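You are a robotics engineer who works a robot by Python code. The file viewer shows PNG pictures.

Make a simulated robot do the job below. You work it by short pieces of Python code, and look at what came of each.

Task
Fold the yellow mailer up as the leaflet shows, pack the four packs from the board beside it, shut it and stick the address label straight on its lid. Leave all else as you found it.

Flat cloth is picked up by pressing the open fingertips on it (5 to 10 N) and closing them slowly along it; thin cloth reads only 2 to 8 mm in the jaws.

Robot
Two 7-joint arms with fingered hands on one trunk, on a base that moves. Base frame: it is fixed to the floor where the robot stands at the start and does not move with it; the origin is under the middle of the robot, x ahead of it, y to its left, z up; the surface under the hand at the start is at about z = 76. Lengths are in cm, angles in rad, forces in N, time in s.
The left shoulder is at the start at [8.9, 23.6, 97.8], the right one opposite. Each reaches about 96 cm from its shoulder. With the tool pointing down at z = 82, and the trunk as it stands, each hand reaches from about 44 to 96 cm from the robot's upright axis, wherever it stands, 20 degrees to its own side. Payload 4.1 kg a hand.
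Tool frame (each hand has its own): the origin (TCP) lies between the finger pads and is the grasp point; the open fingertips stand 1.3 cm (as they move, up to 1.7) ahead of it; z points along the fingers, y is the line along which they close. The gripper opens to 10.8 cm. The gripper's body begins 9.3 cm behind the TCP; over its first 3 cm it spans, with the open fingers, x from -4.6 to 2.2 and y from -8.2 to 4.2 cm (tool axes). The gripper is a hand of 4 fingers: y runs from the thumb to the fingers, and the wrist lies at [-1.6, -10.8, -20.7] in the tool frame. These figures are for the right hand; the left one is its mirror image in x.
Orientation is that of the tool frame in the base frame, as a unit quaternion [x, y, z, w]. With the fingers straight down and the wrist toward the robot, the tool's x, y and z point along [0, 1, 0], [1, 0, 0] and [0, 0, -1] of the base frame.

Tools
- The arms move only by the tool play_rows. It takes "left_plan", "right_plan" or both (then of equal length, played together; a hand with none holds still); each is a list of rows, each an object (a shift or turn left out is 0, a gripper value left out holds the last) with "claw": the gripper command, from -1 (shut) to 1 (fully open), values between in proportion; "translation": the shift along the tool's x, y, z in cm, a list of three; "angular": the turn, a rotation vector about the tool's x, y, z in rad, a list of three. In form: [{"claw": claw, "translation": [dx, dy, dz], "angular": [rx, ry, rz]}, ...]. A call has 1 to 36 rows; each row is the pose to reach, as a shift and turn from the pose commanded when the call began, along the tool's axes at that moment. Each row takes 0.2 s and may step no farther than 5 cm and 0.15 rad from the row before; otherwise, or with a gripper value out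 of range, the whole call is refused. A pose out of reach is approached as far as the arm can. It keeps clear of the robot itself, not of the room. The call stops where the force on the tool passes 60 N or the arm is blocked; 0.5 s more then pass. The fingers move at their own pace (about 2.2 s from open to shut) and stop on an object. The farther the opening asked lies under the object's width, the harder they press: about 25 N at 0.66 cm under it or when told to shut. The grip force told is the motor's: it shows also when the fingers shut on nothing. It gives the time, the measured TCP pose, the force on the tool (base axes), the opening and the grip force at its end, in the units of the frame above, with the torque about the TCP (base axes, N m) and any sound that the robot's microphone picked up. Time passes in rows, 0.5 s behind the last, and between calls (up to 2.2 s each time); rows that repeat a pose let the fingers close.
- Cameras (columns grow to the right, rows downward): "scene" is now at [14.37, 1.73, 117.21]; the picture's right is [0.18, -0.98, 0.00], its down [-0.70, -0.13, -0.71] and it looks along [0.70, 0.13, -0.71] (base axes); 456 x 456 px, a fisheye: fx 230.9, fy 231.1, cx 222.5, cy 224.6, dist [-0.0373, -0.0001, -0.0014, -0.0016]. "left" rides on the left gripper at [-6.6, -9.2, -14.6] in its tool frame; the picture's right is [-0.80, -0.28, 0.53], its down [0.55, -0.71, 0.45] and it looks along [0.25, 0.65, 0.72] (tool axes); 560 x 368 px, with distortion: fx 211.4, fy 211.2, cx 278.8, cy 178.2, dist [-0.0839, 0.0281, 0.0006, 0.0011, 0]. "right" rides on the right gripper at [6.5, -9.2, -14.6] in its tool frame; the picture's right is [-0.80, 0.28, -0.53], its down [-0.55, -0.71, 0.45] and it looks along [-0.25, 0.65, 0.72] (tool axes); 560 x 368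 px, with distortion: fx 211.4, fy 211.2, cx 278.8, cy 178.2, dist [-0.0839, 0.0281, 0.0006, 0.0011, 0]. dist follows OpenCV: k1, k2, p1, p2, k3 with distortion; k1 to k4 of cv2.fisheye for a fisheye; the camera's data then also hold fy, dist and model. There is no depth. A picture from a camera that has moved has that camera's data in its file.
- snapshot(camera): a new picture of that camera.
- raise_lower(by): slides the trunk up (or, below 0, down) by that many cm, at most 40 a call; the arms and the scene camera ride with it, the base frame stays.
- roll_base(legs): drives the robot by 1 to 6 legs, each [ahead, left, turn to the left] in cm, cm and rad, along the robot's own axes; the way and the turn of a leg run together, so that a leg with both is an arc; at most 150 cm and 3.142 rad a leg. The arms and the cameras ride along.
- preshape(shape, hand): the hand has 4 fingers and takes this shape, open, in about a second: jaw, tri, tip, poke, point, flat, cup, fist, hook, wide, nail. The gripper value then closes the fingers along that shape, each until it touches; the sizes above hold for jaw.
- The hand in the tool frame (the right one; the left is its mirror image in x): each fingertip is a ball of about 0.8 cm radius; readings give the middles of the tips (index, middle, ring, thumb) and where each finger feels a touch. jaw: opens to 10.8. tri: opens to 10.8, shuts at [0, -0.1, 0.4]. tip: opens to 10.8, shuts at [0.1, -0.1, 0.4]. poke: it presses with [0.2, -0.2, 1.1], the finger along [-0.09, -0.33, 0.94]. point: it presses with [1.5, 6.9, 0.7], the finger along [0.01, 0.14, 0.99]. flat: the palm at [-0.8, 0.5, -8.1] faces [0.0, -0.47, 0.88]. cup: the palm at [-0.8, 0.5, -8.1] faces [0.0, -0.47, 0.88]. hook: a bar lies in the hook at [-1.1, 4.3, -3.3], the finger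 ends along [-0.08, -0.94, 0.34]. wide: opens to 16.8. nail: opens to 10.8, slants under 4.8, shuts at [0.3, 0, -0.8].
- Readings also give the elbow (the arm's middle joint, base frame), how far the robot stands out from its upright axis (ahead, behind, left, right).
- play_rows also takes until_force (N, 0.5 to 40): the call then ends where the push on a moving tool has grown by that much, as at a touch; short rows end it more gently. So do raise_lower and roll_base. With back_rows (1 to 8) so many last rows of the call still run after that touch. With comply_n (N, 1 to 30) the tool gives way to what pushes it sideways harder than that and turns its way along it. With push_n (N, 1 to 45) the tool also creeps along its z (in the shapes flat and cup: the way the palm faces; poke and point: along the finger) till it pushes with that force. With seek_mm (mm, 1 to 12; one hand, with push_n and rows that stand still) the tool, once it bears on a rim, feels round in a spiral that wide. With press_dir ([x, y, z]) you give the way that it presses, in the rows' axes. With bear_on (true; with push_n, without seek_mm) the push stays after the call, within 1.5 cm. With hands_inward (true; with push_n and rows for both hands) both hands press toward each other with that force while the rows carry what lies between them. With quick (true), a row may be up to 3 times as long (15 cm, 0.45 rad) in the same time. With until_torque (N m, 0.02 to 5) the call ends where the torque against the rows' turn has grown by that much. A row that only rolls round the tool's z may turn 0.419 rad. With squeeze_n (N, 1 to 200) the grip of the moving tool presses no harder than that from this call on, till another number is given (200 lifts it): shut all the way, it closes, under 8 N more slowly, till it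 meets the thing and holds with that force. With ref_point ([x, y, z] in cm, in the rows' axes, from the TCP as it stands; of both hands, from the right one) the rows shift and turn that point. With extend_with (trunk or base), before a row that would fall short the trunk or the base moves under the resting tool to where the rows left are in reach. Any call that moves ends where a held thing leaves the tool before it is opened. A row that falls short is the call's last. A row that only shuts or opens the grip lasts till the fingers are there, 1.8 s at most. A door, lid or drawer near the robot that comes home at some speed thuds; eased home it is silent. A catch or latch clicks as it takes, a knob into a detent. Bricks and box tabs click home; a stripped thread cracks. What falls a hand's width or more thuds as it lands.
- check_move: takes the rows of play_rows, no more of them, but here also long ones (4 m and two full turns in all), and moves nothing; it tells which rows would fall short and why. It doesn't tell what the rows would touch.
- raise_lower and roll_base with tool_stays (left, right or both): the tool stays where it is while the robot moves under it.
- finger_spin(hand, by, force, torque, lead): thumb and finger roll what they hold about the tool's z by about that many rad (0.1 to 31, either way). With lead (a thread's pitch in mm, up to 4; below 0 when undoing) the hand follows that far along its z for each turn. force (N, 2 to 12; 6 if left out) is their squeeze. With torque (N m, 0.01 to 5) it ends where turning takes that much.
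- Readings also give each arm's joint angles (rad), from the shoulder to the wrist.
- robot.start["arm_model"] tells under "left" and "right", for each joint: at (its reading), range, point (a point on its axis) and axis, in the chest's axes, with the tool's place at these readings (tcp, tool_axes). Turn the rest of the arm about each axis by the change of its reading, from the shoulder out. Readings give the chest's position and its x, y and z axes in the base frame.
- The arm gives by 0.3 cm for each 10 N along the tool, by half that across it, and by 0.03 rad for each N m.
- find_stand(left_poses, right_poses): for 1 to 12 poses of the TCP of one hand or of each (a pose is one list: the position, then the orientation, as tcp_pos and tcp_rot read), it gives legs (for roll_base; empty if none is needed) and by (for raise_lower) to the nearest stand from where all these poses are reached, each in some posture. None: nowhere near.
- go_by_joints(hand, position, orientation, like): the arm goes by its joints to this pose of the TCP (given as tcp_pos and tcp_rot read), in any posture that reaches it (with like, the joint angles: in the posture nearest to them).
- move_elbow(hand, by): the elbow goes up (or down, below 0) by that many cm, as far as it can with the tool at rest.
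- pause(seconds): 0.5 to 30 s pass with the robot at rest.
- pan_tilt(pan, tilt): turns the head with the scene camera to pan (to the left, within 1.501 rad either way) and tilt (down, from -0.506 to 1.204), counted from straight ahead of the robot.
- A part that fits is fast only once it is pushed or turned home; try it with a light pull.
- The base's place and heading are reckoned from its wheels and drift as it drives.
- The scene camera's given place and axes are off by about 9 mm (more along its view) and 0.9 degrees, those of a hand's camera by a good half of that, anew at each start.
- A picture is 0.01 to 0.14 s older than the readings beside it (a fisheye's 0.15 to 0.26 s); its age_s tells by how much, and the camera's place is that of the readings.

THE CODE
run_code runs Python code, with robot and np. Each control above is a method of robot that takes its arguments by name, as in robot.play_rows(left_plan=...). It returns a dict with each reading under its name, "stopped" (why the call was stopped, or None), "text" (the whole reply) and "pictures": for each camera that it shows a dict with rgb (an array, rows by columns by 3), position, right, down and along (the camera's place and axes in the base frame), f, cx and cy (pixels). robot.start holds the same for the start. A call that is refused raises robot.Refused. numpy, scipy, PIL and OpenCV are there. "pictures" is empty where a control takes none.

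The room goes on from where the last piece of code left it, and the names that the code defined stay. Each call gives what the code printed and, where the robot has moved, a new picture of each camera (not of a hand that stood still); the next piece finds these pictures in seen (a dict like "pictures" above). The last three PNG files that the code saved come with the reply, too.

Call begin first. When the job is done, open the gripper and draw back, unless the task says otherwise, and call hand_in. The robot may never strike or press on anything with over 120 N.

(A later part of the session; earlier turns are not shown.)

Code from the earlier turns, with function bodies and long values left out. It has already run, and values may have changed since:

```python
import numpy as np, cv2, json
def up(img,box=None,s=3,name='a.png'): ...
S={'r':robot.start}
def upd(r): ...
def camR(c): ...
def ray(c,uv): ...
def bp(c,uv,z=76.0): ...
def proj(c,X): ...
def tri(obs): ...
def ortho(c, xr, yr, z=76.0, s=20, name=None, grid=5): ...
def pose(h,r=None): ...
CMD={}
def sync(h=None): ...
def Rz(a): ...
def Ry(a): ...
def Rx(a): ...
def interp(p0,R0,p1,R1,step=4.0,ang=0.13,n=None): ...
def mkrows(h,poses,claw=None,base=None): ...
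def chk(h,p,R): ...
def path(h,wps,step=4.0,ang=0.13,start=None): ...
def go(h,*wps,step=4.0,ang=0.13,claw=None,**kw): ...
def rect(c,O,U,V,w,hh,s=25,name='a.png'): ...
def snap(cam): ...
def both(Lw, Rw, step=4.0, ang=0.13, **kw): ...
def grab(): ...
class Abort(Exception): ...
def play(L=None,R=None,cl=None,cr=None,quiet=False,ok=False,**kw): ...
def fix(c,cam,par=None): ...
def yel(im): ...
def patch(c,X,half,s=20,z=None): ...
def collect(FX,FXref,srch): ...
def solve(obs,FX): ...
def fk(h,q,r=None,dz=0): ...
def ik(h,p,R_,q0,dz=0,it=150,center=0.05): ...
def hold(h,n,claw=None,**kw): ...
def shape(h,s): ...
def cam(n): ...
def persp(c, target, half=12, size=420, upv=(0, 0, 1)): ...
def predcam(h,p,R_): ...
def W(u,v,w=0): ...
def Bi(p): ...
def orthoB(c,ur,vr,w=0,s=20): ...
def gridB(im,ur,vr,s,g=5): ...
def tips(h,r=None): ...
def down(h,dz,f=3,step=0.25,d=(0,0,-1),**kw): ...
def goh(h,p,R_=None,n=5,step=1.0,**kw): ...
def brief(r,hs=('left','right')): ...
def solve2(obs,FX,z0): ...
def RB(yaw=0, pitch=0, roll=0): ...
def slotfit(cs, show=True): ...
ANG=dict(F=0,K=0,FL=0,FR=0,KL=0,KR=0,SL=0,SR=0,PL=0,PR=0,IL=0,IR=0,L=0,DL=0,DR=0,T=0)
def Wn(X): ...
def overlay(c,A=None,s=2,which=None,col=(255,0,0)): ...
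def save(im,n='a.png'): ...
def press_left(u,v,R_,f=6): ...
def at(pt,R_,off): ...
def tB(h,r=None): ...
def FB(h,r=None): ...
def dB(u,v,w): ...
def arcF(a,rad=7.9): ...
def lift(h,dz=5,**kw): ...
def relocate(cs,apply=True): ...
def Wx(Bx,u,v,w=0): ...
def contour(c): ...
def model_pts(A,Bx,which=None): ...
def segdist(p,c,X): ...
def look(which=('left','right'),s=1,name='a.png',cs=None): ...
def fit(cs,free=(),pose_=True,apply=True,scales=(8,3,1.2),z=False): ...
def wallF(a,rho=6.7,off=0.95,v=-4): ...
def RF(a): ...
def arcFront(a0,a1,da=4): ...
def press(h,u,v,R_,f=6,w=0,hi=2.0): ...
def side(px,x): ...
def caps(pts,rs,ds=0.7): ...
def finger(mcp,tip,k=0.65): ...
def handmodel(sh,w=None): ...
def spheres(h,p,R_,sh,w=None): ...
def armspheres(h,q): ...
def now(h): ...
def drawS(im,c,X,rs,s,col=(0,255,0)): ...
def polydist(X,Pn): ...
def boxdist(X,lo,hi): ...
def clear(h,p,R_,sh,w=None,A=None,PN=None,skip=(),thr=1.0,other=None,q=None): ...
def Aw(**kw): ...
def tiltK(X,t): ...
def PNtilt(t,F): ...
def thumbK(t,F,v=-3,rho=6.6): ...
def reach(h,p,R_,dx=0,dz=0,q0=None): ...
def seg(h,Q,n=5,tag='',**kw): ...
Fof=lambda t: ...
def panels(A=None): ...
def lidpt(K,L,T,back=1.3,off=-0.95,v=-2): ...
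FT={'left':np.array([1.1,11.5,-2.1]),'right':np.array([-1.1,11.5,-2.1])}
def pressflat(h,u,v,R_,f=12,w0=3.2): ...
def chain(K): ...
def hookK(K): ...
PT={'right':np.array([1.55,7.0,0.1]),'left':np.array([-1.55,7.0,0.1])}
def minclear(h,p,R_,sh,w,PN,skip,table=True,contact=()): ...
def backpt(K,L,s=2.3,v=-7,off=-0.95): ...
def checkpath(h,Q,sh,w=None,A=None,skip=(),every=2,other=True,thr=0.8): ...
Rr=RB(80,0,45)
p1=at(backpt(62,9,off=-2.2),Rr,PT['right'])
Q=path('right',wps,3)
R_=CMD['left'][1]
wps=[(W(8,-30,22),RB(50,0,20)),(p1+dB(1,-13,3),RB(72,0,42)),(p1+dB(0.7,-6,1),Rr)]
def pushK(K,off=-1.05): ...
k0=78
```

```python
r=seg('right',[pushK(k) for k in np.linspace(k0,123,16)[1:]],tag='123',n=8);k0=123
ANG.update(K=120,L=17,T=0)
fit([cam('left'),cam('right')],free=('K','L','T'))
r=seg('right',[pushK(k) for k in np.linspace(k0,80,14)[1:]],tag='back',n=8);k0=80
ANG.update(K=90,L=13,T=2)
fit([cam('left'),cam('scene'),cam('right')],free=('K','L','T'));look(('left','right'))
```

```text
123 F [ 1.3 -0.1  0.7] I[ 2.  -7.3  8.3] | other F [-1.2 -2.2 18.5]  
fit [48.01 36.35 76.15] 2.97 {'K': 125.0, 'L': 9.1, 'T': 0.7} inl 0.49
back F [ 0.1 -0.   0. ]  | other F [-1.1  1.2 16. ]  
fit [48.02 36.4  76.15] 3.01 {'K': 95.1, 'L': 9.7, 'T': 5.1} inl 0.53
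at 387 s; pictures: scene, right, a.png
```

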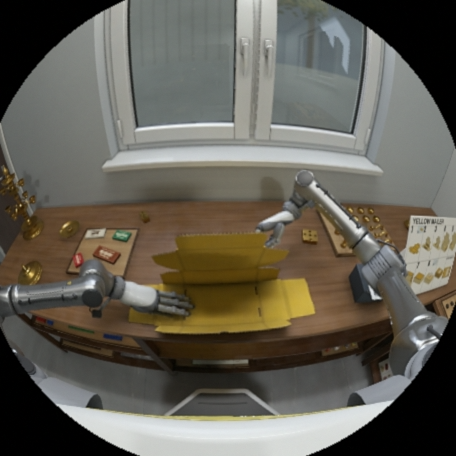

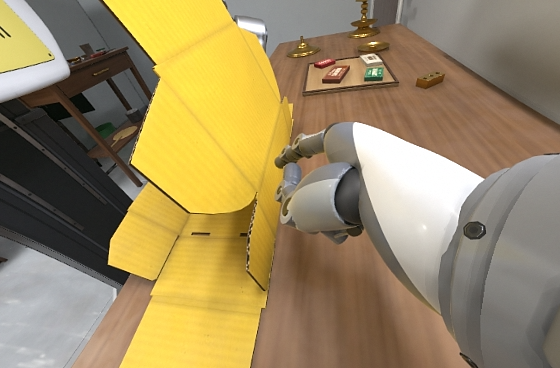

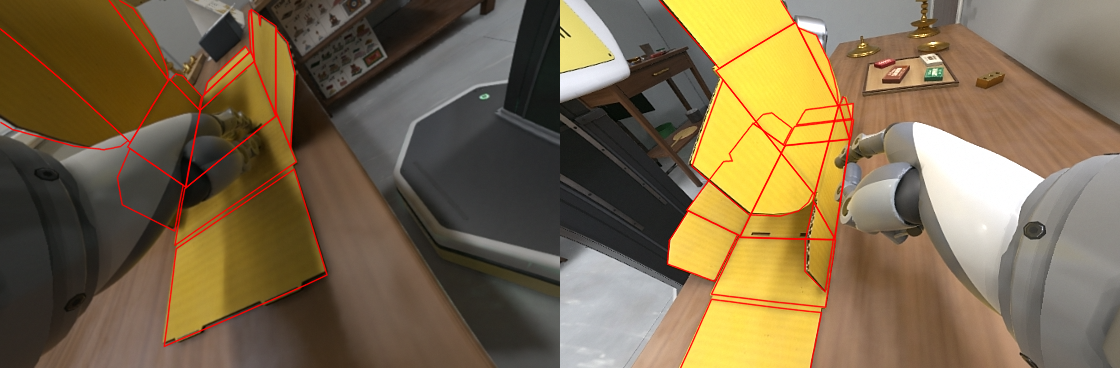

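```python
c=cam('left');up(c['rgb'],(150,220,340,360),5,'a.png')
print(S['r']['text'])
```

```text
clock: 387.4
left_tcp_pos: [44.28, 55.99, 73.11]
left_tcp_rot: [0.997, 0.047, 0.01, 0.063]
left_force: [-1.1, 0.7, 18.7]
left_mean force: [-1.17, 1.11, 15.99]
left_still pressing with: 17
left_wrist_torque: [-1.84, -0.35, -0.08]
left_width: 10.35
left_grip_force: 0.1
left_shape: flat
left_fingertips: [[-1.31, 10.44, -2.75], [1.19, 11.52, -2.13], [3.48, 10.5, -2.61], [-1.48, 5.73, -3.47]]
left_touch: [-, [1.17, 11.54, -1.75], -, [-2.0, 5.9, -2.56]]
left_joint angles: [0.487, 1.237, -1.014, 2.278, 1.396, -0.658, -0.572]
left_elbow: [22.93, 93.99, 103.08]
right_tcp_pos: [58.1, 22.74, 84.51]
right_tcp_rot: [0.052, 0.922, 0.023, -0.383]
right_force: [0.3, -0.7, -0.5]
right_mean force: [0.07, 0.0, 0.05]
right_wrist_torque: [0.01, -0.03, -0.03]
right_width: 0.02
right_grip_force: 0.1
right_shape: point
right_fingertips: [[1.43, 6.8, -0.01], [-1.08, -0.77, -6.03], [-2.72, -1.08, -6.7], [1.12, 3.39, -2.88]]
right_joint angles: [0.894, 0.613, -0.611, 1.328, 1.967, -1.731, -0.389]
right_elbow: [40.84, -3.58, 98.19]
right joints allow a turn about the tool's z of: [3.316, -0.698]
trunk travel left (down, up): [-65.1, 28.9]
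robot x, y, heading: [1.87, 36.31, 0.004]
stands out: [77.0, 28.9, 65.2, 48.1]
chest position: [2.03, 35.99, 114.35]
chest axes: [[1.0, -0.0001, -0.0025], [0.0001, 1.0, -0.0004], [0.0025, 0.0004, 1.0]]
head pan, tilt: [0.002, 0.721]
stops so far: 1
at 387 s; pictures: a.png
```

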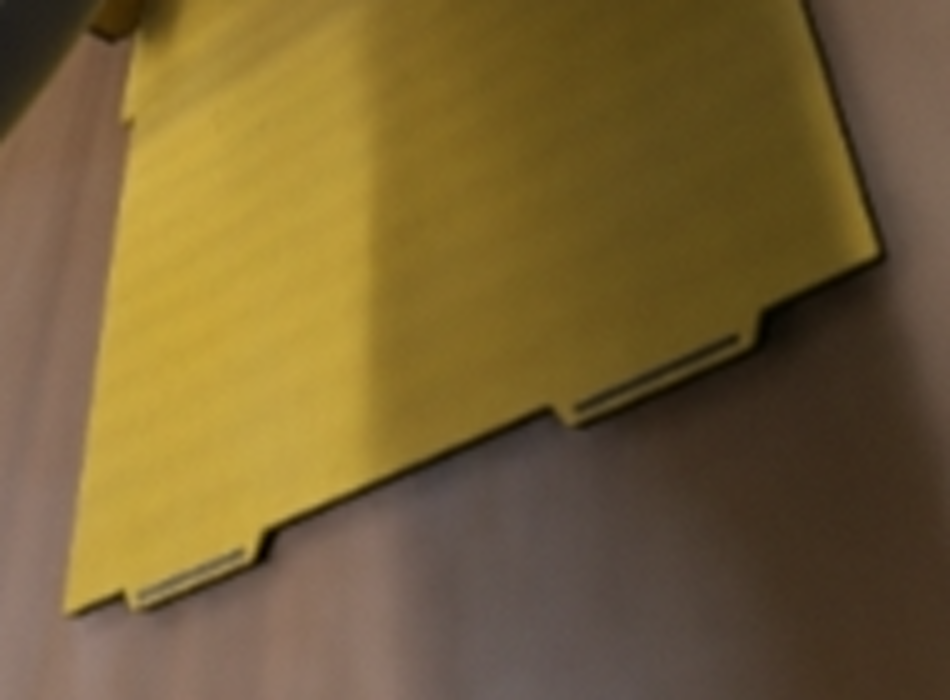

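```python
p,R_=CMD['right']
wps=[(p+dB(1.5,-6,1),Rr),(p1+dB(-1,-13,4),RB(72,0,42)),(W(2,-30,18),RB(50,0,15)),(W(-6,-26,14),RB(35,5,0))]
checkpath('right',path('right',wps,3),'point')
go('right',*wps,step=3,quiet=True)
sync('left');p,R_=CMD['left'];go('left',(p+dB(0,0,3),),step=0.5,quiet=True)
go('left',(p+dB(2,3,4.5),RB(-90,4)),quiet=True)
r=upd(robot.roll_base(legs=[[-15,0,0]],tool_stays='both'));sync();print(r['robot x, y, heading']);brief(r)
fit([cam('left'),cam('scene'),cam('right')],free=('F','K','L','T'));look(('left','right','scene'))
```

```text
row 14 [43. 10. 90.] {} ikerr 14.7
checked 15 rows; q [ 0.2  1.7 -0.6  2.5  0.7 -0.7  0.8] elbow [ 14. -26. 117.]
t=390.7 
  r p=[46.47  8.56 91.8 ] F=[0.1 0.5 0.1] w=0.02 g=0.0 el=[ 15. -24. 104.] q=[ 0.1  1.3 -0.1  2.5  1.4 -1.1  0.3]
  left_still pressing with: 17
  right hand out of reach, approached as far as the arm can: row 14 (row 14: joint 4 at its end (1 is at the shoulder); short by 1.6 cm and 0.07 rad)
Traceback (most recent call last):
  File "code61", line 5, in <module>
    go('right',*wps,step=3,quiet=True)
    ~~^^^^^^^^^^^^^^^^^^^^^^^^^^^^^^^^
  File "code5", line 36, in go
    return play(L=Q,cl=claw,**kw) if h=='left' else play(R=Q,cr=claw,**kw)
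                                                    ~~~~^^^^^^^^^^^^^^^^^^
  File "code10", line 35, in play
    if bad and not ok: raise Abort('stopped/short')
                       ^^^^^^^^^^^^^^^^^^^^^^^^^^^^
Abort: stopped/short
at 391 s; pictures: scene, right
```

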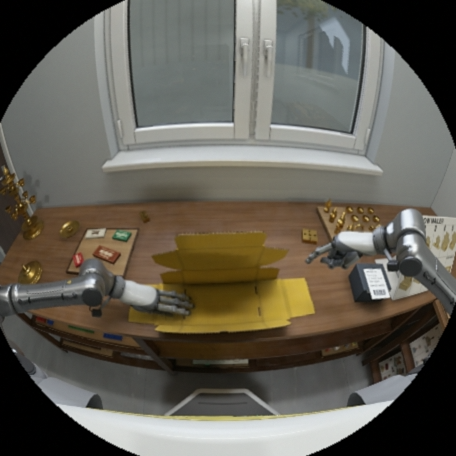

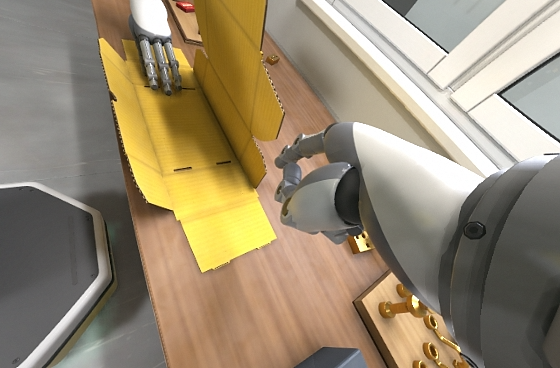

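```python
p,R_=CMD['right'];go('right',(p+[3,0,0],),quiet=True)
sync('left');p,R_=CMD['left'];go('left',(p+dB(0,0,3),),step=0.5,quiet=True)
go('left',(p+dB(2,3,4.5),RB(-90,4)),quiet=True)
r=upd(robot.roll_base(legs=[[-15,0,0]],tool_stays='both'));sync();print(r['robot x, y, heading']);brief(r)
fit([cam('left'),cam('scene'),cam('right')],free=('F','K','L','T'));look(('left','right','scene'))
```

```text
!! left off by 0.86 cm 0.058 rad
!! left off by 0.76 cm 0.055 rad
[-13.01, 35.97, -0.006]
t=398.0 
  l p=[46.63 58.81 77.12] F=[-0.1  0.9 -0.5] w=10.35 g=0.1 el=[ 19.  88. 105.] q=[ 0.8  1.1 -1.   1.8  1.8 -1.  -0.9]
  r p=[50.02  8.64 91.65] F=[-0.4  0.4 -0.4] w=0.02 g=0.0 el=[ 15. -18. 101.] q=[ 0.6  1.  -0.4  2.   1.4 -1.2  0.1]
fit [48.09 36.69 76.15] 2.88 {'F': 55.0, 'K': 93.6, 'L': 13.9, 'T': -1.8} inl 0.69
at 398 s; pictures: scene, right, left, a.png
```

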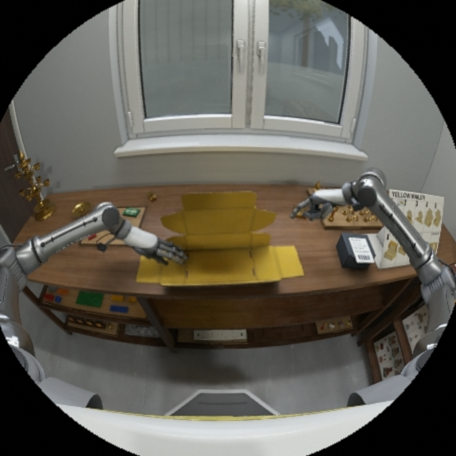

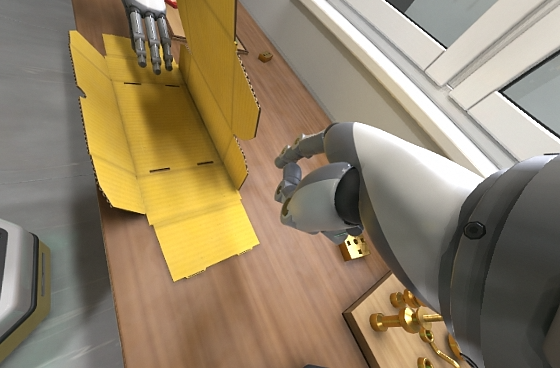

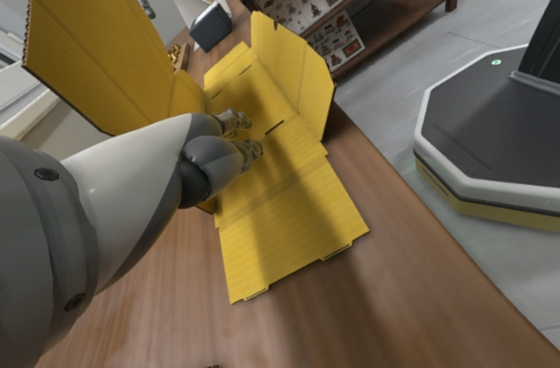

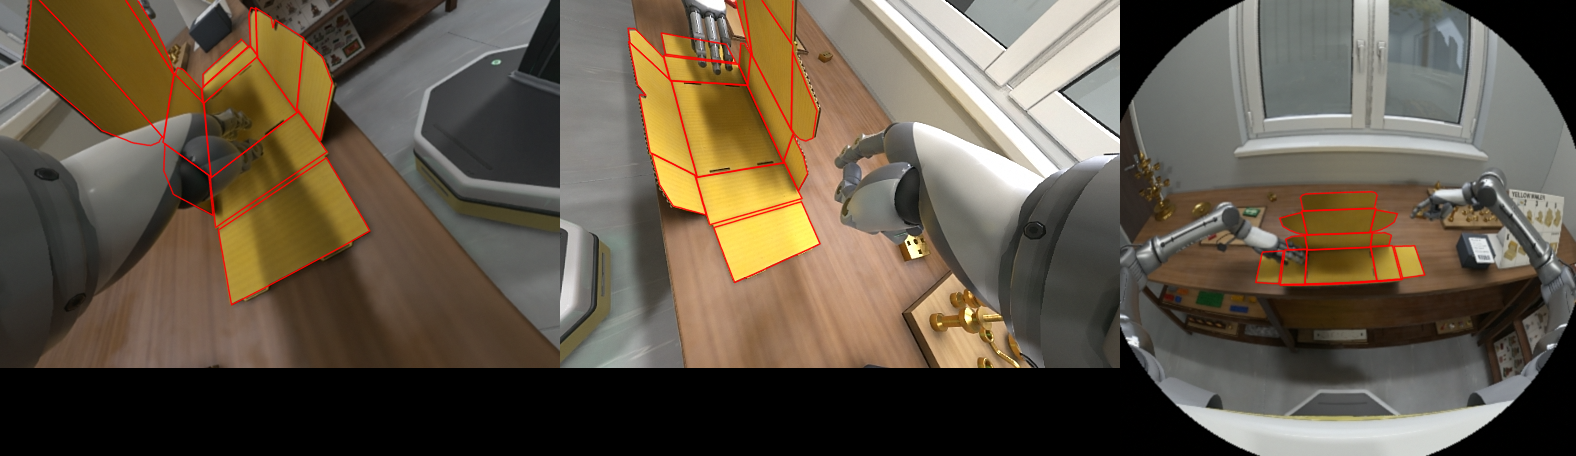

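```python
def play(L=None,R=None,cl=None,cr=None,quiet=False,ok=False,**kw):
    n=max(len(L or []),len(R or []))
    if L and len(L)<n: L=L+[L[-1]]*(n-len(L))
    if R and len(R)<n: R=R+[R[-1]]*(n-len(R))
    i=0;bad=False
    while i<n:
        a={}
        if L: a['left_plan']=mkrows('left',L[i:i+36],cl)
        if R: a['right_plan']=mkrows('right',R[i:i+36],cr)
        r=upd(robot.play_rows(**a,**kw))
        short=any('out of reach' in k for k in r)
        for h,Q in (('left',L),('right',R)):
            if Q:
                q=Q[i:i+36][-1]
                if r['stopped'] or short or any(k in kw for k in('push_n','comply_n')): sync(h)
                else:
                    CMD[h]=(np.array(q[0],float),q[1])
                    pm,Rm=pose(h)
                    e=np.linalg.norm(pm-q[0]);ea=(Rm.inv()*q[1]).magnitude()
                    free=np.linalg.norm(r.get(h+'_mean force',r[h+'_force']))<2.0 and h+'_touch' not in r
                    if free and (e>0.35 or ea>0.02): sync(h)
                    if e>0.9 or ea>0.07: print('!! %s off by %.2f cm %.3f rad'%(h,e,ea))
        if short or (r['stopped'] and not ('until_force' in kw or ok)): bad=True
        if r['stopped'] or short: break
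        i+=36
    for k in r:
        if any(x in k for x in('sound','heard','micro')): print('SOUND',k,r[k])
    if not quiet or bad: brief(r,[h for h,Q in (('left',L),('right',R)) if Q])
    if bad and not ok: raise Abort('stopped/short')
    return r
sync()
Rl=RB(-90,4);pl=at(W(1.6,7.5,0.8),Rl,FT['left'])
def pushF(a,v=3.5,off=1.05):
    R_=RB(20,np.interp(a,[55,90,122],[42,25,15]));return at(wallF(a,6.8,off,v),R_,PT['right']),R_
q=S['r']['right_joint angles']
for a in(50,55,70,90,110,122):
    A=Aw(F=a);p,R_=pushF(a);q,e_,el=reach('right',p,R_,q0=q)
    print(a,q,e_,el,clear('right',p,R_,'point',A=A,skip=('tip',),other=(pl,Rl,'flat')),clear('left',pl,Rl,'flat',A=A,skip=('tip','ttip'),thr=1.5))
```

```text
50 [-0.1  0.4 -1.   2.1 -1.  -0.7  1.1] 0.0 [-9.  1. 78.] {'F': '0.0 fing'} {'base': '0.7 fing', 'SL': '0.6 thumb', 'table': '0.8 thumb'}
55 [-0.1  0.4 -1.   2.1 -1.  -0.7  1.1] 0.0 [-7.  0. 78.] {'F': '0.1 fing'} {'base': '0.7 fing', 'SL': '0.6 thumb', 'table': '0.8 thumb'}
70 [ 0.   0.4 -1.   2.2 -0.7 -0.9  0.9] 0.0 [-3.  0. 78.] {'F': '0.3 fing'} {'base': '0.7 fing', 'SL': '0.6 thumb', 'table': '0.8 thumb'}
90 [ 0.2  0.3 -1.   2.3 -0.4 -1.2  0.8] 0.0 [ 3.  2. 78.] {'F': '0.5 fing'} {'base': '0.7 fing', 'SL': '0.6 thumb', 'table': '0.8 thumb'}
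110 [ 0.3  0.3 -1.   2.3 -0.2 -1.4  0.7] 0.0 [ 7.  3. 79.] {'F': '0.7 fing'} {'base': '0.7 fing', 'SL': '0.6 thumb', 'table': '0.8 thumb'}
122 [ 0.3  0.3 -0.9  2.2 -0.1 -1.5  0.7] 0.0 [ 9.  4. 80.] {'F': '0.9 fing'} {'base': '0.7 fing', 'FL': '1.3 fing', 'SL': '0.6 thumb', 'table': '0.8 thumb'}
at 398 s; pictures: none, as the robot has not moved
```

```python
pressflat('left',1.6,7.5,RB(-90,4),15,w0=1.5)
wps=[(W(-16,-20,14),RB(30,20)),(pushF(55,off=4)[0]+dB(-2,0,5),pushF(55)[1]),pushF(55,off=3)]
checkpath('right',path('right',wps,3),'point')
go('right',*wps,step=3)
```

```text
t=403.9 
  l p=[47.68 55.49 73.27] F=[ 0.25  2.82 10.9 ] w=0.00 g=0.1 el=[ 20.  86. 101.] q=[ 0.8  0.9 -0.9  1.7  1.8 -0.9 -0.9]
    touch(B) M[1.6 7.5 0.1] T[-1.4 13.3  0.2]
  left_still pressing with: 15
[[-0.73  8.81  0.8 ]
 [ 1.71  7.56  0.69]
 [ 4.03  8.49  0.96]
 [-0.99 13.66  1.16]]
 row 6 [33. 16. 90.] {} ikerr 11.6
 row 8 [32. 21. 88.] {} ikerr 10.0
 row 10 [30. 26. 85.] {} ikerr 2.8
checked 17 rows; q [-0.2  0.4 -1.   2.  -1.  -0.6  1.1] elbow [-11.   1.  78.]
t=408.5 
  r p=[30.24 35.9  75.24] F=[-0.2 -1.3  0.4] w=0.02 g=0.0 el=[23. -4. 93.] q=[ 0.8  0.6 -2.   2.1 -0.9 -1.6  2. ]
  left_still pressing with: 15
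at 409 s; pictures: scene, right, left
```

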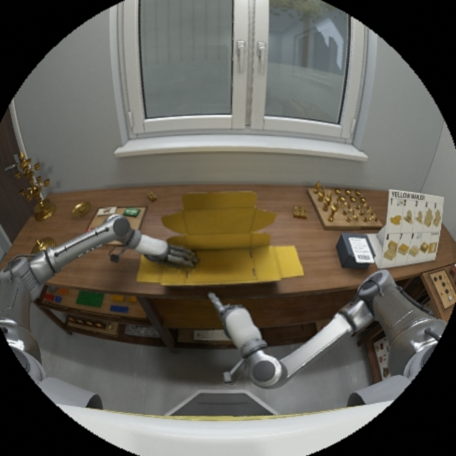

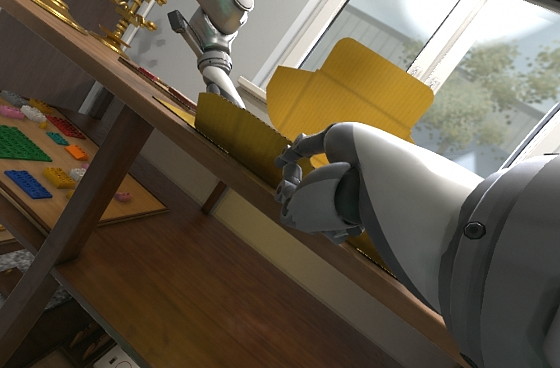

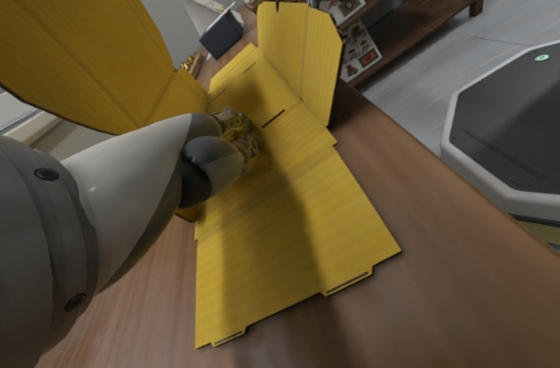

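```python
go('right',pushF(55),step=0.5,quiet=True)
a0=55
for a1 in(75,95,108,117):
    r=seg('right',[pushF(k) for k in np.linspace(a0,a1,7)[1:]],tag=a1,n=4);a0=a1
ANG.update(F=116)
fit([cam('left'),cam('scene'),cam('right')],free=('F',));look(('left','right','scene'))
r=seg('right',[pushF(k) for k in np.linspace(a0,72,14)[1:]],tag='back',n=6);a0=72
ANG.update(F=88)
fit([cam('left'),cam('scene'),cam('right')],free=('F','K','L'));look(('left','right','scene'),name='b.png')
```

```text
75 F [-1.8 -0.1 -1.7] I[-9.3  3.3  6. ] | other F [-0.1 -1.1 16.2]  
95 F [-2.7  0.8 -0.3] I[-7.1  3.3  6.7] | other F [-0.3 -3.2 15.9]  
108 F [-2.8  0.7 -0.4] I[-5.7  3.4  6.4] | other F [ 0.4 -0.4 16. ]  
117 F [-3.2  0.1 -1. ] I[-4.3  3.2  6.3] | other F [ 0.7 -2.8 15.7]  
fit [48.05 36.52 76.15] 3.13 {'F': 124.9} inl 0.6
back F [-0.1 -0.  -0. ]  | other F [-0.5 -1.4 16.5]  
fit [48.19 36.58 76.15] 3.15 {'F': 78.2, 'K': 95.1, 'L': 11.6} inl 0.58
at 424 s; pictures: scene, right, left, a.png, b.png
```

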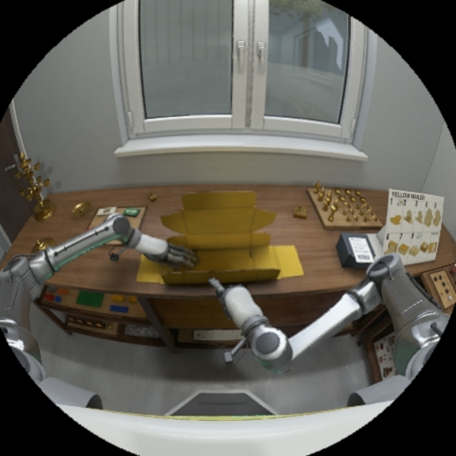

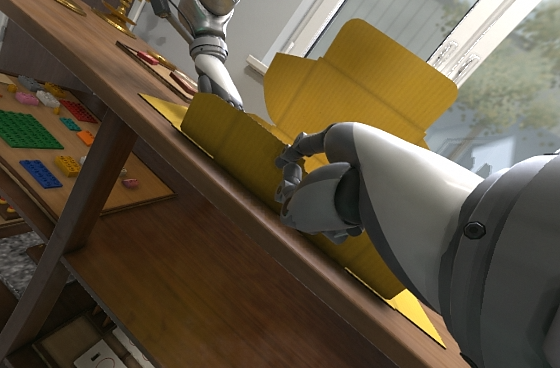

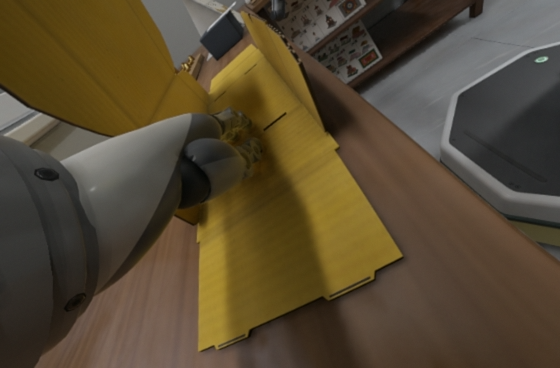

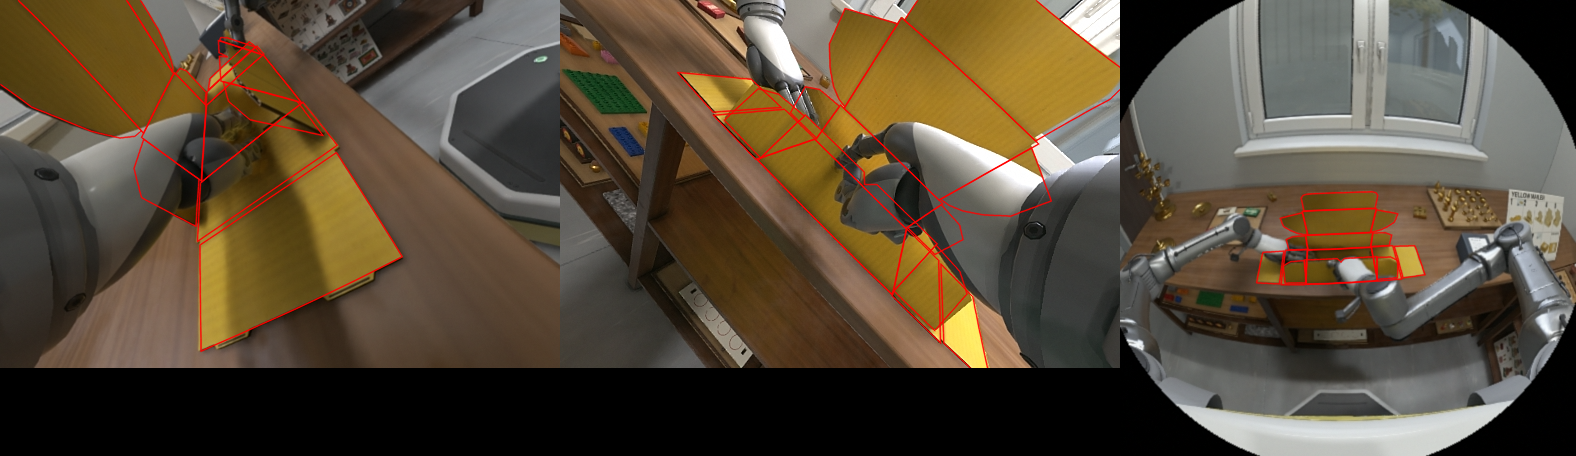

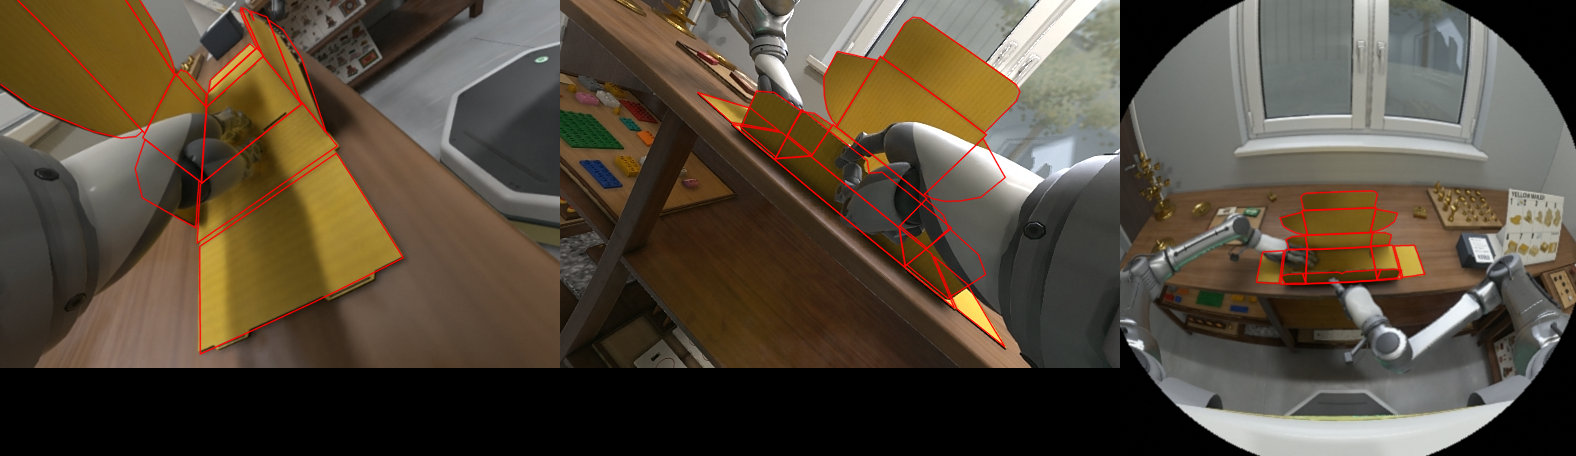

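```python
def zoom(c,box,s,As=(),which=None,name='a.png'):
    im=cv2.resize(c['rgb'],None,fx=s,fy=s,interpolation=cv2.INTER_CUBIC)
    for A,col in zip(As,[(255,0,0),(0,80,255),(0,255,0)]):
        for k,Pn in panels(A).items():
            if which and k not in which: continue
            Q=np.vstack([np.linspace(Pn[i],Pn[(i+1)%len(Pn)],8) for i in range(len(Pn))]);uv=(proj(c,Wn(Q))+.5)*s-.5
            cv2.polylines(im,[np.round(uv*4).astype(np.int32)],False,col,1,cv2.LINE_AA,2)
    im=im[box[1]*s:box[3]*s,box[0]*s:box[2]*s]
    if name: save(im,name)
    return im
zoom(cam('left'),(190,0,370,170),5,[Aw(F=80),Aw(F=90)],('F','FL','SL'));
```

```text
at 424 s; pictures: a.png
```

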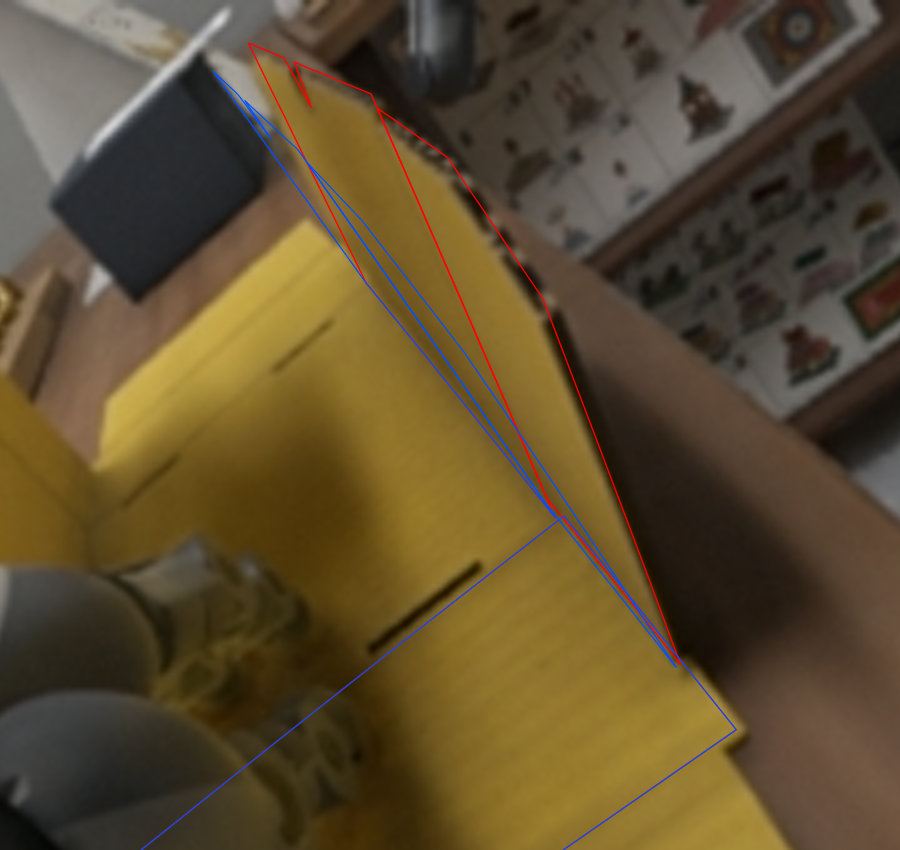

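```python
r=seg('right',[pushF(k) for k in np.linspace(a0,126,16)[1:]],tag='126',n=8);a0=126
r=seg('right',[pushF(k) for k in np.linspace(a0,74,14)[1:]],tag='back',n=8);a0=74
zoom(cam('left'),(190,0,370,170),4,[Aw(F=85),Aw(F=90)],('F','FL','SL'));
```

```text
126 F [-3.6  0.7 -0.8] I[-3.7  3.3  5.7] | other F [ 0.1 -0.3 15.4]  
back F [0.1 0.1 0.1]  | other F [ 0.9  1.1 13.7]
at 434 s; pictures: scene, left, a.png
```

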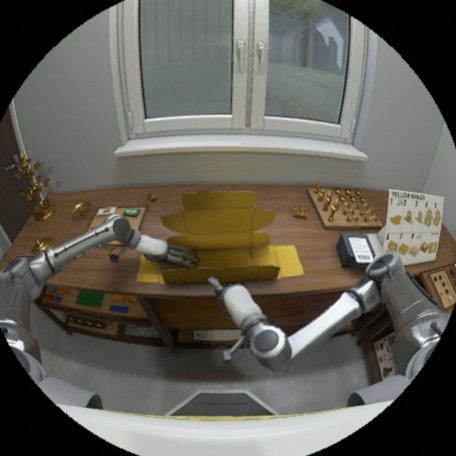

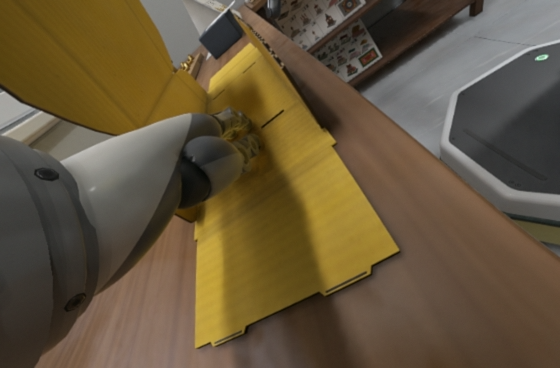

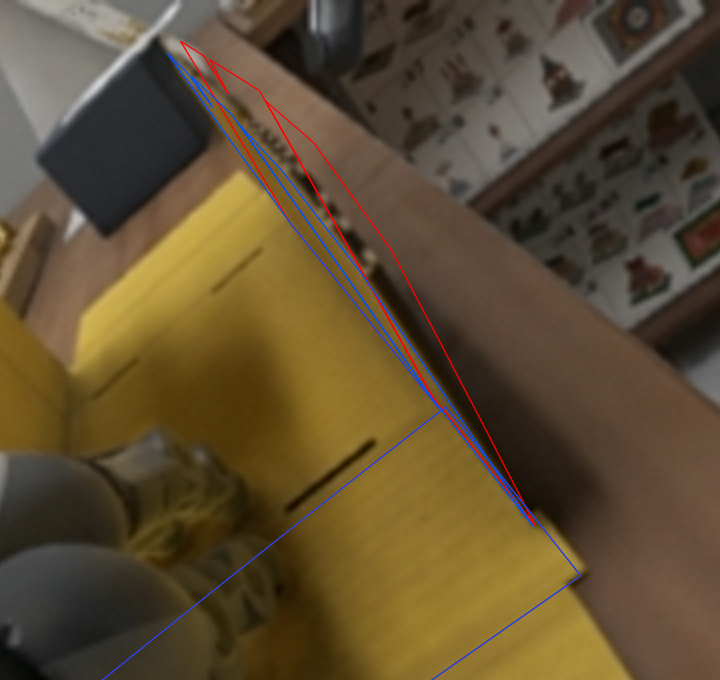

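```python
ANG.update(F=88.5,K=94,L=12,T=1)
def earpt(name,a,rho=5.2,hgt=3.4,off=1.05):
    s=1 if name[1]=='L' else -1;f=-1 if name[0]=='F' else 1;a=np.radians(a)
    d=np.array([-f*np.sin(a),s*np.cos(a)]);n=np.array([f*np.cos(a),s*np.sin(a)])
    u,v=np.array([f*7.15,s*11])+rho*d+off*n
    return W(u,v,hgt)
def earR(name,a):
    m=1 if name[1]=='R' else -1
    if name[0]=='F': y,p_,r_=np.interp(a,[0,60,125],[35,65,85]),15,0
    else: y,p_,r_=np.interp(a,[0,60,90,125],[92,85,70,55]),22,np.interp(a,[0,60,90],[20,8,0])
    return RB(m*y,p_,m*r_)
def earpose(name,a,**k):
    h='right' if name[1]=='R' else 'left';R_=earR(name,a);return at(earpt(name,a,**k),R_,PT[h]),R_
for name in('FR','KR'):
    q=np.array([0.8,0.8,-1,2,1,-1.2,0.5])
    for a in(-15,0,30,60,90,110,125):
        A=Aw(**{name:max(a,0)});
        if name=='KR': A['FR']=88
        p,R_=earpose(name,a);q,e_,el=reach('right',p,R_,q0=q)
        print(name,a,q,e_,el,clear('right',p,R_,'point',A=A,skip=('tip',),other=now('left'),thr=1.2))
```

```text
FR -15 [ 0.4  1.3 -1.1  2.3  0.  -0.6  1.1] 0.0 [  5. -23. 103.] {}
FR 0 [ 0.5  1.3 -1.2  2.3 -0.  -0.5  1.2] 0.0 [  7. -23. 105.] {'FR': '0.1 fing'}
FR 30 [ 0.8  1.3 -1.5  2.1  0.2 -0.1  0.9] 0.0 [ 12. -22. 110.] {'FR': '0.2 fing'}
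FR 60 [ 1.   1.2 -1.6  1.7 -0.4  0.4  1.5] 0.0 [ 17. -19. 110.] {'FR': '0.3 fing'}
FR 90 [ 0.9  1.1 -1.4  1.5 -0.6  0.6  1.6] 0.0 [ 19. -17. 106.] {'FR': '0.3 fing'}
FR 110 [ 0.9  1.  -1.4  1.4 -0.7  0.7  1.6] 0.0 [ 21. -15. 105.] {'FR': '0.4 fing'}
FR 125 [ 1.   1.  -1.3  1.3 -0.7  0.8  1.6] 0.0 [ 22. -13. 104.] {'FR': '0.4 fing'}
KR -15 [ 1.2  0.4 -0.3  0.2  1.6 -1.9 -1.6] 8.5 [ 33.   7. 106.] {'tray': '-0.3 wrist'}
KR 0 [ 1.2  0.4 -0.3  0.2  1.5 -1.9 -1.6] 7.3 [ 33.   7. 106.] {'KR': '0.9 fing', 'tray': '-0.4 wrist'}
KR 30 [ 1.1  0.4 -0.3  0.3  1.6 -1.8 -1.6] 0.6 [ 32.   5. 104.] {'KR': '0.9 fing', 'printer': '2.9 wrist', 'tray': '0.1 wrist'}
KR 60 [ 3.  -0.3 -0.2  0.   2.9 -2.  -3. ] 204.7 [ -3.  44. 142.] {'KR': '0.7 fing'}
KR 90 [ 3.  -0.3 -0.   0.   2.9 -2.  -3. ] 206.7 [ -3.  43. 143.] {'KR': '0.5 fing'}
KR 110 [ 3.  -0.4 -0.3  0.   2.9 -2.  -3. ] 196.4 [ -3.  46. 139.] {'FR': '1.0 fing', 'KR': '0.3 fing'}
KR 125 [ 3.  -0.4 -0.8  0.   2.9 -2.  -3. ] 183.8 [ -2.  47. 137.] {'FR': '0.7 ttip', 'KR': '0.3 fing'}
at 434 s; pictures: none, as the robot has not moved
```

```python
def earR(name,a):
    m=1 if name[1]=='R' else -1
    if name[0]=='F': return RB(m*10,0,m*38)
    return RB(m*np.interp(a,[0,90],[15,20]),0,m*45)
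def earpose(name,a,**k):
    h='right' if name[1]=='R' else 'left';R_=earR(name,a);k.setdefault('hgt',3.8);return at(earpt(name,a,**k),R_,PT[h]),R_
for name in('FR','KR'):
    q=np.array([0.8,0.8,-1,2,1,-1.2,0.5])
    for a in(-15,0,30,60,90,110,125):
        A=Aw(**{name:max(a,0)});
        if name=='KR': A['FR']=88
        p,R_=earpose(name,a);q,e_,el=reach('right',p,R_,q0=q)
        print(name,a,q,e_,el,clear('right',p,R_,'point',A=A,skip=('tip',),other=now('left'),thr=1.2,q=q))
```

```text
FR -15 [ 0.2  1.2 -0.8  2.3  0.7 -0.6  1.2] 0.0 [  2. -22.  99.] {'FR': '0.9 fing'}
FR 0 [ 0.3  1.2 -0.9  2.3  0.7 -0.5  1.2] 0.0 [  4. -23. 102.] {'FR': '-0.4 fing'}
FR 30 [ 0.4  1.2 -0.9  2.2  0.8 -0.5  1.2] 0.0 [  6. -22. 101.] {'FR': '0.2 fing'}
FR 60 [ 0.4  1.1 -0.9  2.2  0.8 -0.5  1.2] 0.0 [  8. -21. 100.] {'FR': '0.6 fing'}
FR 90 [ 0.5  1.1 -0.9  2.2  0.8 -0.6  1.2] 0.0 [ 10. -19.  98.] {'FR': '0.9 fing'}
FR 110 [ 0.5  1.  -0.9  2.2  0.7 -0.7  1.2] 0.0 [ 10. -18.  96.] {'FR': '1.0 fing'}
FR 125 [ 0.4  1.  -0.9  2.2  0.7 -0.7  1.2] 0.0 [ 10. -17.  95.] {'F': '-0.1 thumb', 'FR': '-0.1 thumb'}
KR -15 [ 0.5  0.8 -0.6  1.7  1.5 -0.8  0.4] 0.0 [ 15. -13.  94.] {'KR': '0.4 ttip', 'printer': '0.8 arm'}
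KR 0 [ 0.5  0.9 -0.6  1.7  1.5 -0.8  0.4] 0.0 [ 14. -14.  94.] {'KR': '0.9 fing', 'printer': '0.7 arm'}
KR 30 [ 0.5  0.9 -0.6  1.8  1.5 -0.8  0.4] 0.0 [ 12. -15.  94.] {'KR': '1.2 fing', 'printer': '2.9 arm'}
KR 60 [ 0.5  0.9 -0.6  1.9  1.5 -0.8  0.4] 0.0 [ 11. -16.  94.] {'KR': '1.2 fing'}
KR 90 [ 0.5  0.9 -0.6  1.9  1.4 -0.8  0.5] 0.0 [ 11. -15.  94.] {'KR': '0.9 fing'}
KR 110 [ 0.5  0.9 -0.6  1.9  1.4 -0.8  0.5] 0.0 [ 12. -14.  93.] {'KR': '0.6 fing'}
KR 125 [ 0.5  0.8 -0.7  1.9  1.3 -0.8  0.6] 0.0 [ 13. -14.  92.] {'FR': '0.3 ttip', 'KR': '0.3 fing'}
at 434 s; pictures: none, as the robot has not moved
```

```python
def earR(name,a):
    m=1 if name[1]=='R' else -1
    if name[0]=='F': return RB(m*np.interp(a,[0,60,125],[15,20,42]),np.interp(a,[0,60],[16,5]),m*30)
    return RB(m*np.interp(a,[0,90,125],[8,20,28]),0,m*38)
for a in(-15,0,30,60,90,110,125):
    print(a,clear('right',*earpose('FR',a),'point',A=Aw(FR=max(a,0)),skip=('tip',),thr=.6),clear('right',*earpose('KR',a),'point',A=Aw(FR=88,KR=max(a,0)),skip=('tip',),thr=.6))
p,R_=CMD['right']
p0,R0=earpose('FR',-18)
wps=[(p+dB(-2,-4,2),RB(20,28,8)),(p0+dB(-1,0,2),R0),(p0,R0)]
checkpath('right',path('right',wps,3),'point')
go('right',*wps,step=3)
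```

```text
-15 {} {'KR': '-0.1 ttip'}
0 {'FR': '-0.1 fing'} {}
30 {'FR': '0.2 fing'} {}
60 {'FR': '0.5 fing'} {}
90 {} {}
110 {} {'KR': '0.5 fing'}
125 {} {'FR': '0.6 ttip', 'KR': '0.2 fing'}
checked 8 rows; q [ 0.3  1.3 -1.2  2.1 -0.6 -0.2  2.1] elbow [  4. -23. 103.]
t=437.2 
  r p=[33.12 16.88 77.55] F=[-0.5 -0.7  0.5] w=10.39 g=0.0 el=[  7. -24. 107.] q=[ 0.6  1.4 -1.4  2.  -1.1 -0.2  2.8]
  left_still pressing with: 15
at 437 s; pictures: scene, right
```

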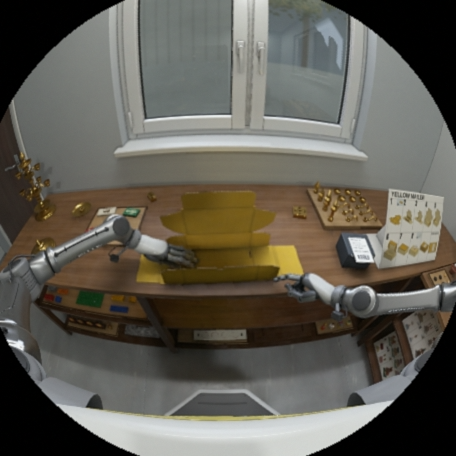

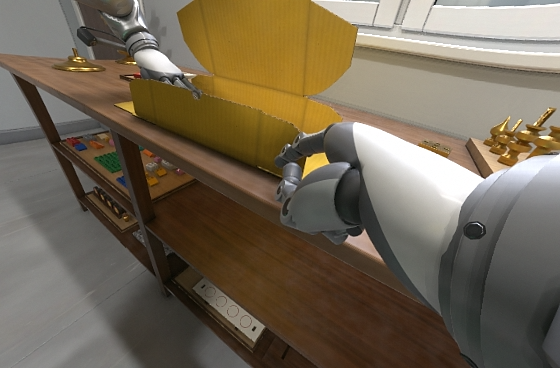

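```python
r=upd(robot.move_elbow(hand='right',by=-12));brief(r,['right'])
a0=-18
for a1 in(0,30,60,90,122):
    r=seg('right',[earpose('FR',k) for k in np.linspace(a0,a1,7)[1:]],tag=a1,n=4);a0=a1
brief(r,['right'])
ANG['FR']=120
look(('left','right','scene'))
r=seg('right',[earpose('FR',k) for k in np.linspace(a0,62,12)[1:]],tag='back',n=4);a0=62
```

```text
t=439.1 
  r p=[33.17 16.89 77.52] F=[ 0.5 -0.5 -0.4] w=10.39 g=0.0 el=[ -3. -21.  96.] q=[ 0.   1.1 -0.7  2.3  0.4 -0.4  1. ]
  left_still pressing with: 15
0 F [-0.2  0.2  0.2]  | other F [ 0.3 -0.2 13.1]  
30 F [-1.2 -0.2 -0.5] I[ -4.9 -15.8   3.2] | other F [ 0.4  1.7 14.3]  
60 F [-1.4 -1.  -0.4] I[ -3.  -13.9   3.8] | other F [ 0.5 -1.4 16.4]  
90 F [-0.  -1.1  0.1] I[ -2.  -11.4   3.8] | other F [ 0.8  0.5 14.7]  
122 F [ 0.4 -0.7  0. ] I[-2.2 -8.4  3.6] | other F [-0.7 -1.5 15.6]  
t=451.6 
  r p=[42.67 21.57 78.61] F=[ 0.46 -0.69  0.04] w=10.38 g=0.1 el=[ 19. -18. 108.] q=[ 0.9  1.1 -1.3  2.   1.7 -0.5  0.1]
    touch(B) I[-2.2 -8.4  3.6]
  left_still pressing with: 15
back F [-0.3  0.1  0. ]  | other F [ 0.1  0.8 15.1]
at 455 s; pictures: scene, right, left, a.png
```

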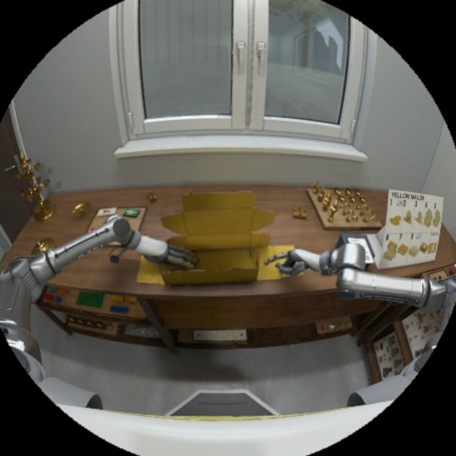

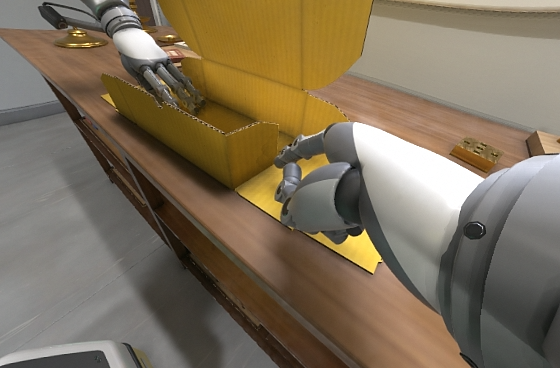

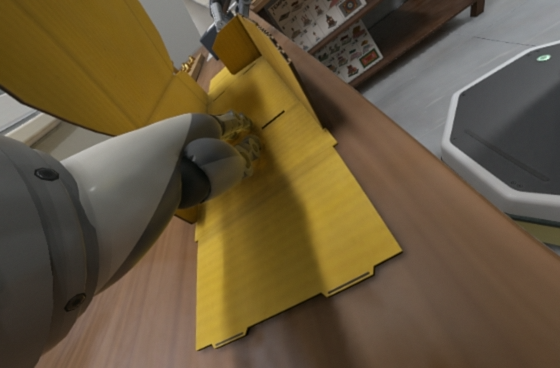

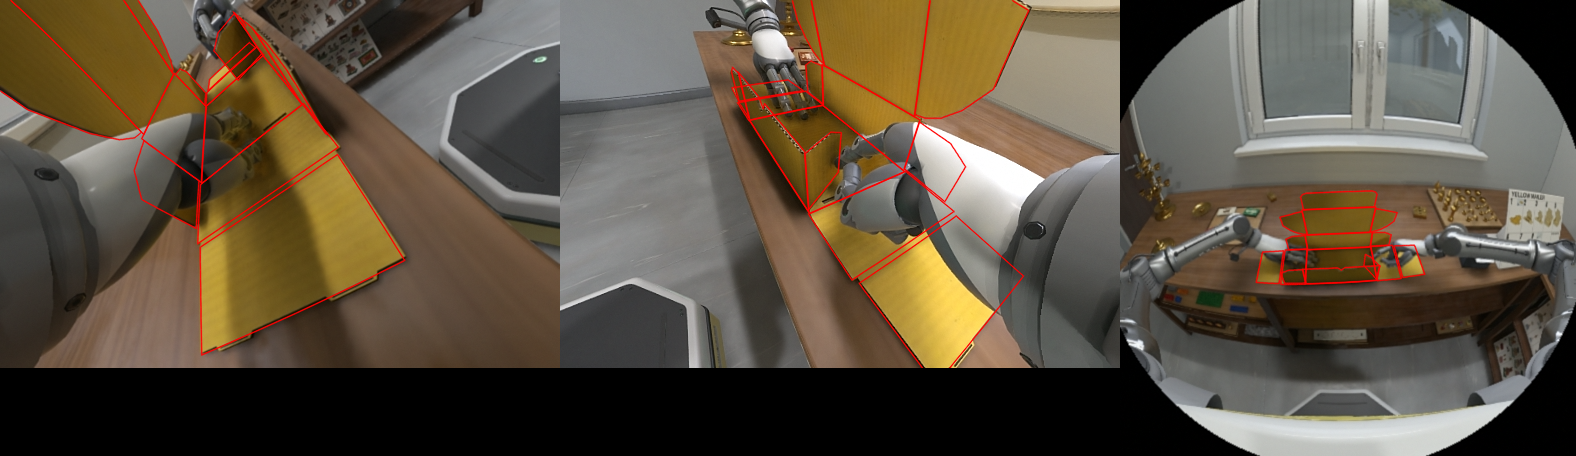

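```python
ANG['FR']=88
im1=zoom(cam('right'),(190,90,330,220),4,[Aw(FR=80),Aw(FR=90)],('FR','base'),None)
im2=zoom(cam('left'),(190,0,300,130),4,[Aw(FR=80),Aw(FR=90)],('FR','base'),None)
save(np.hstack([im1,im2]))
p,R_=CMD['right'];p0,R0=earpose('KR',-14,rho=5.4)
wps=[(p+dB(1,-6,1.5),R0),(p0+dB(-2,-4.5,1),R0),(p0+dB(0,-4,0.5),R0),(p0,R0)]
checkpath('right',path('right',wps,1.5),'point')
```

```text
row 15 [52. 19. 79.] {'KR': '0.1 ttip'} 
checked 16 rows; q [ 0.8  1.1 -1.1  1.8  1.1 -0.4  1. ] elbow [ 17. -17. 103.]
at 455 s; pictures: a.png
```

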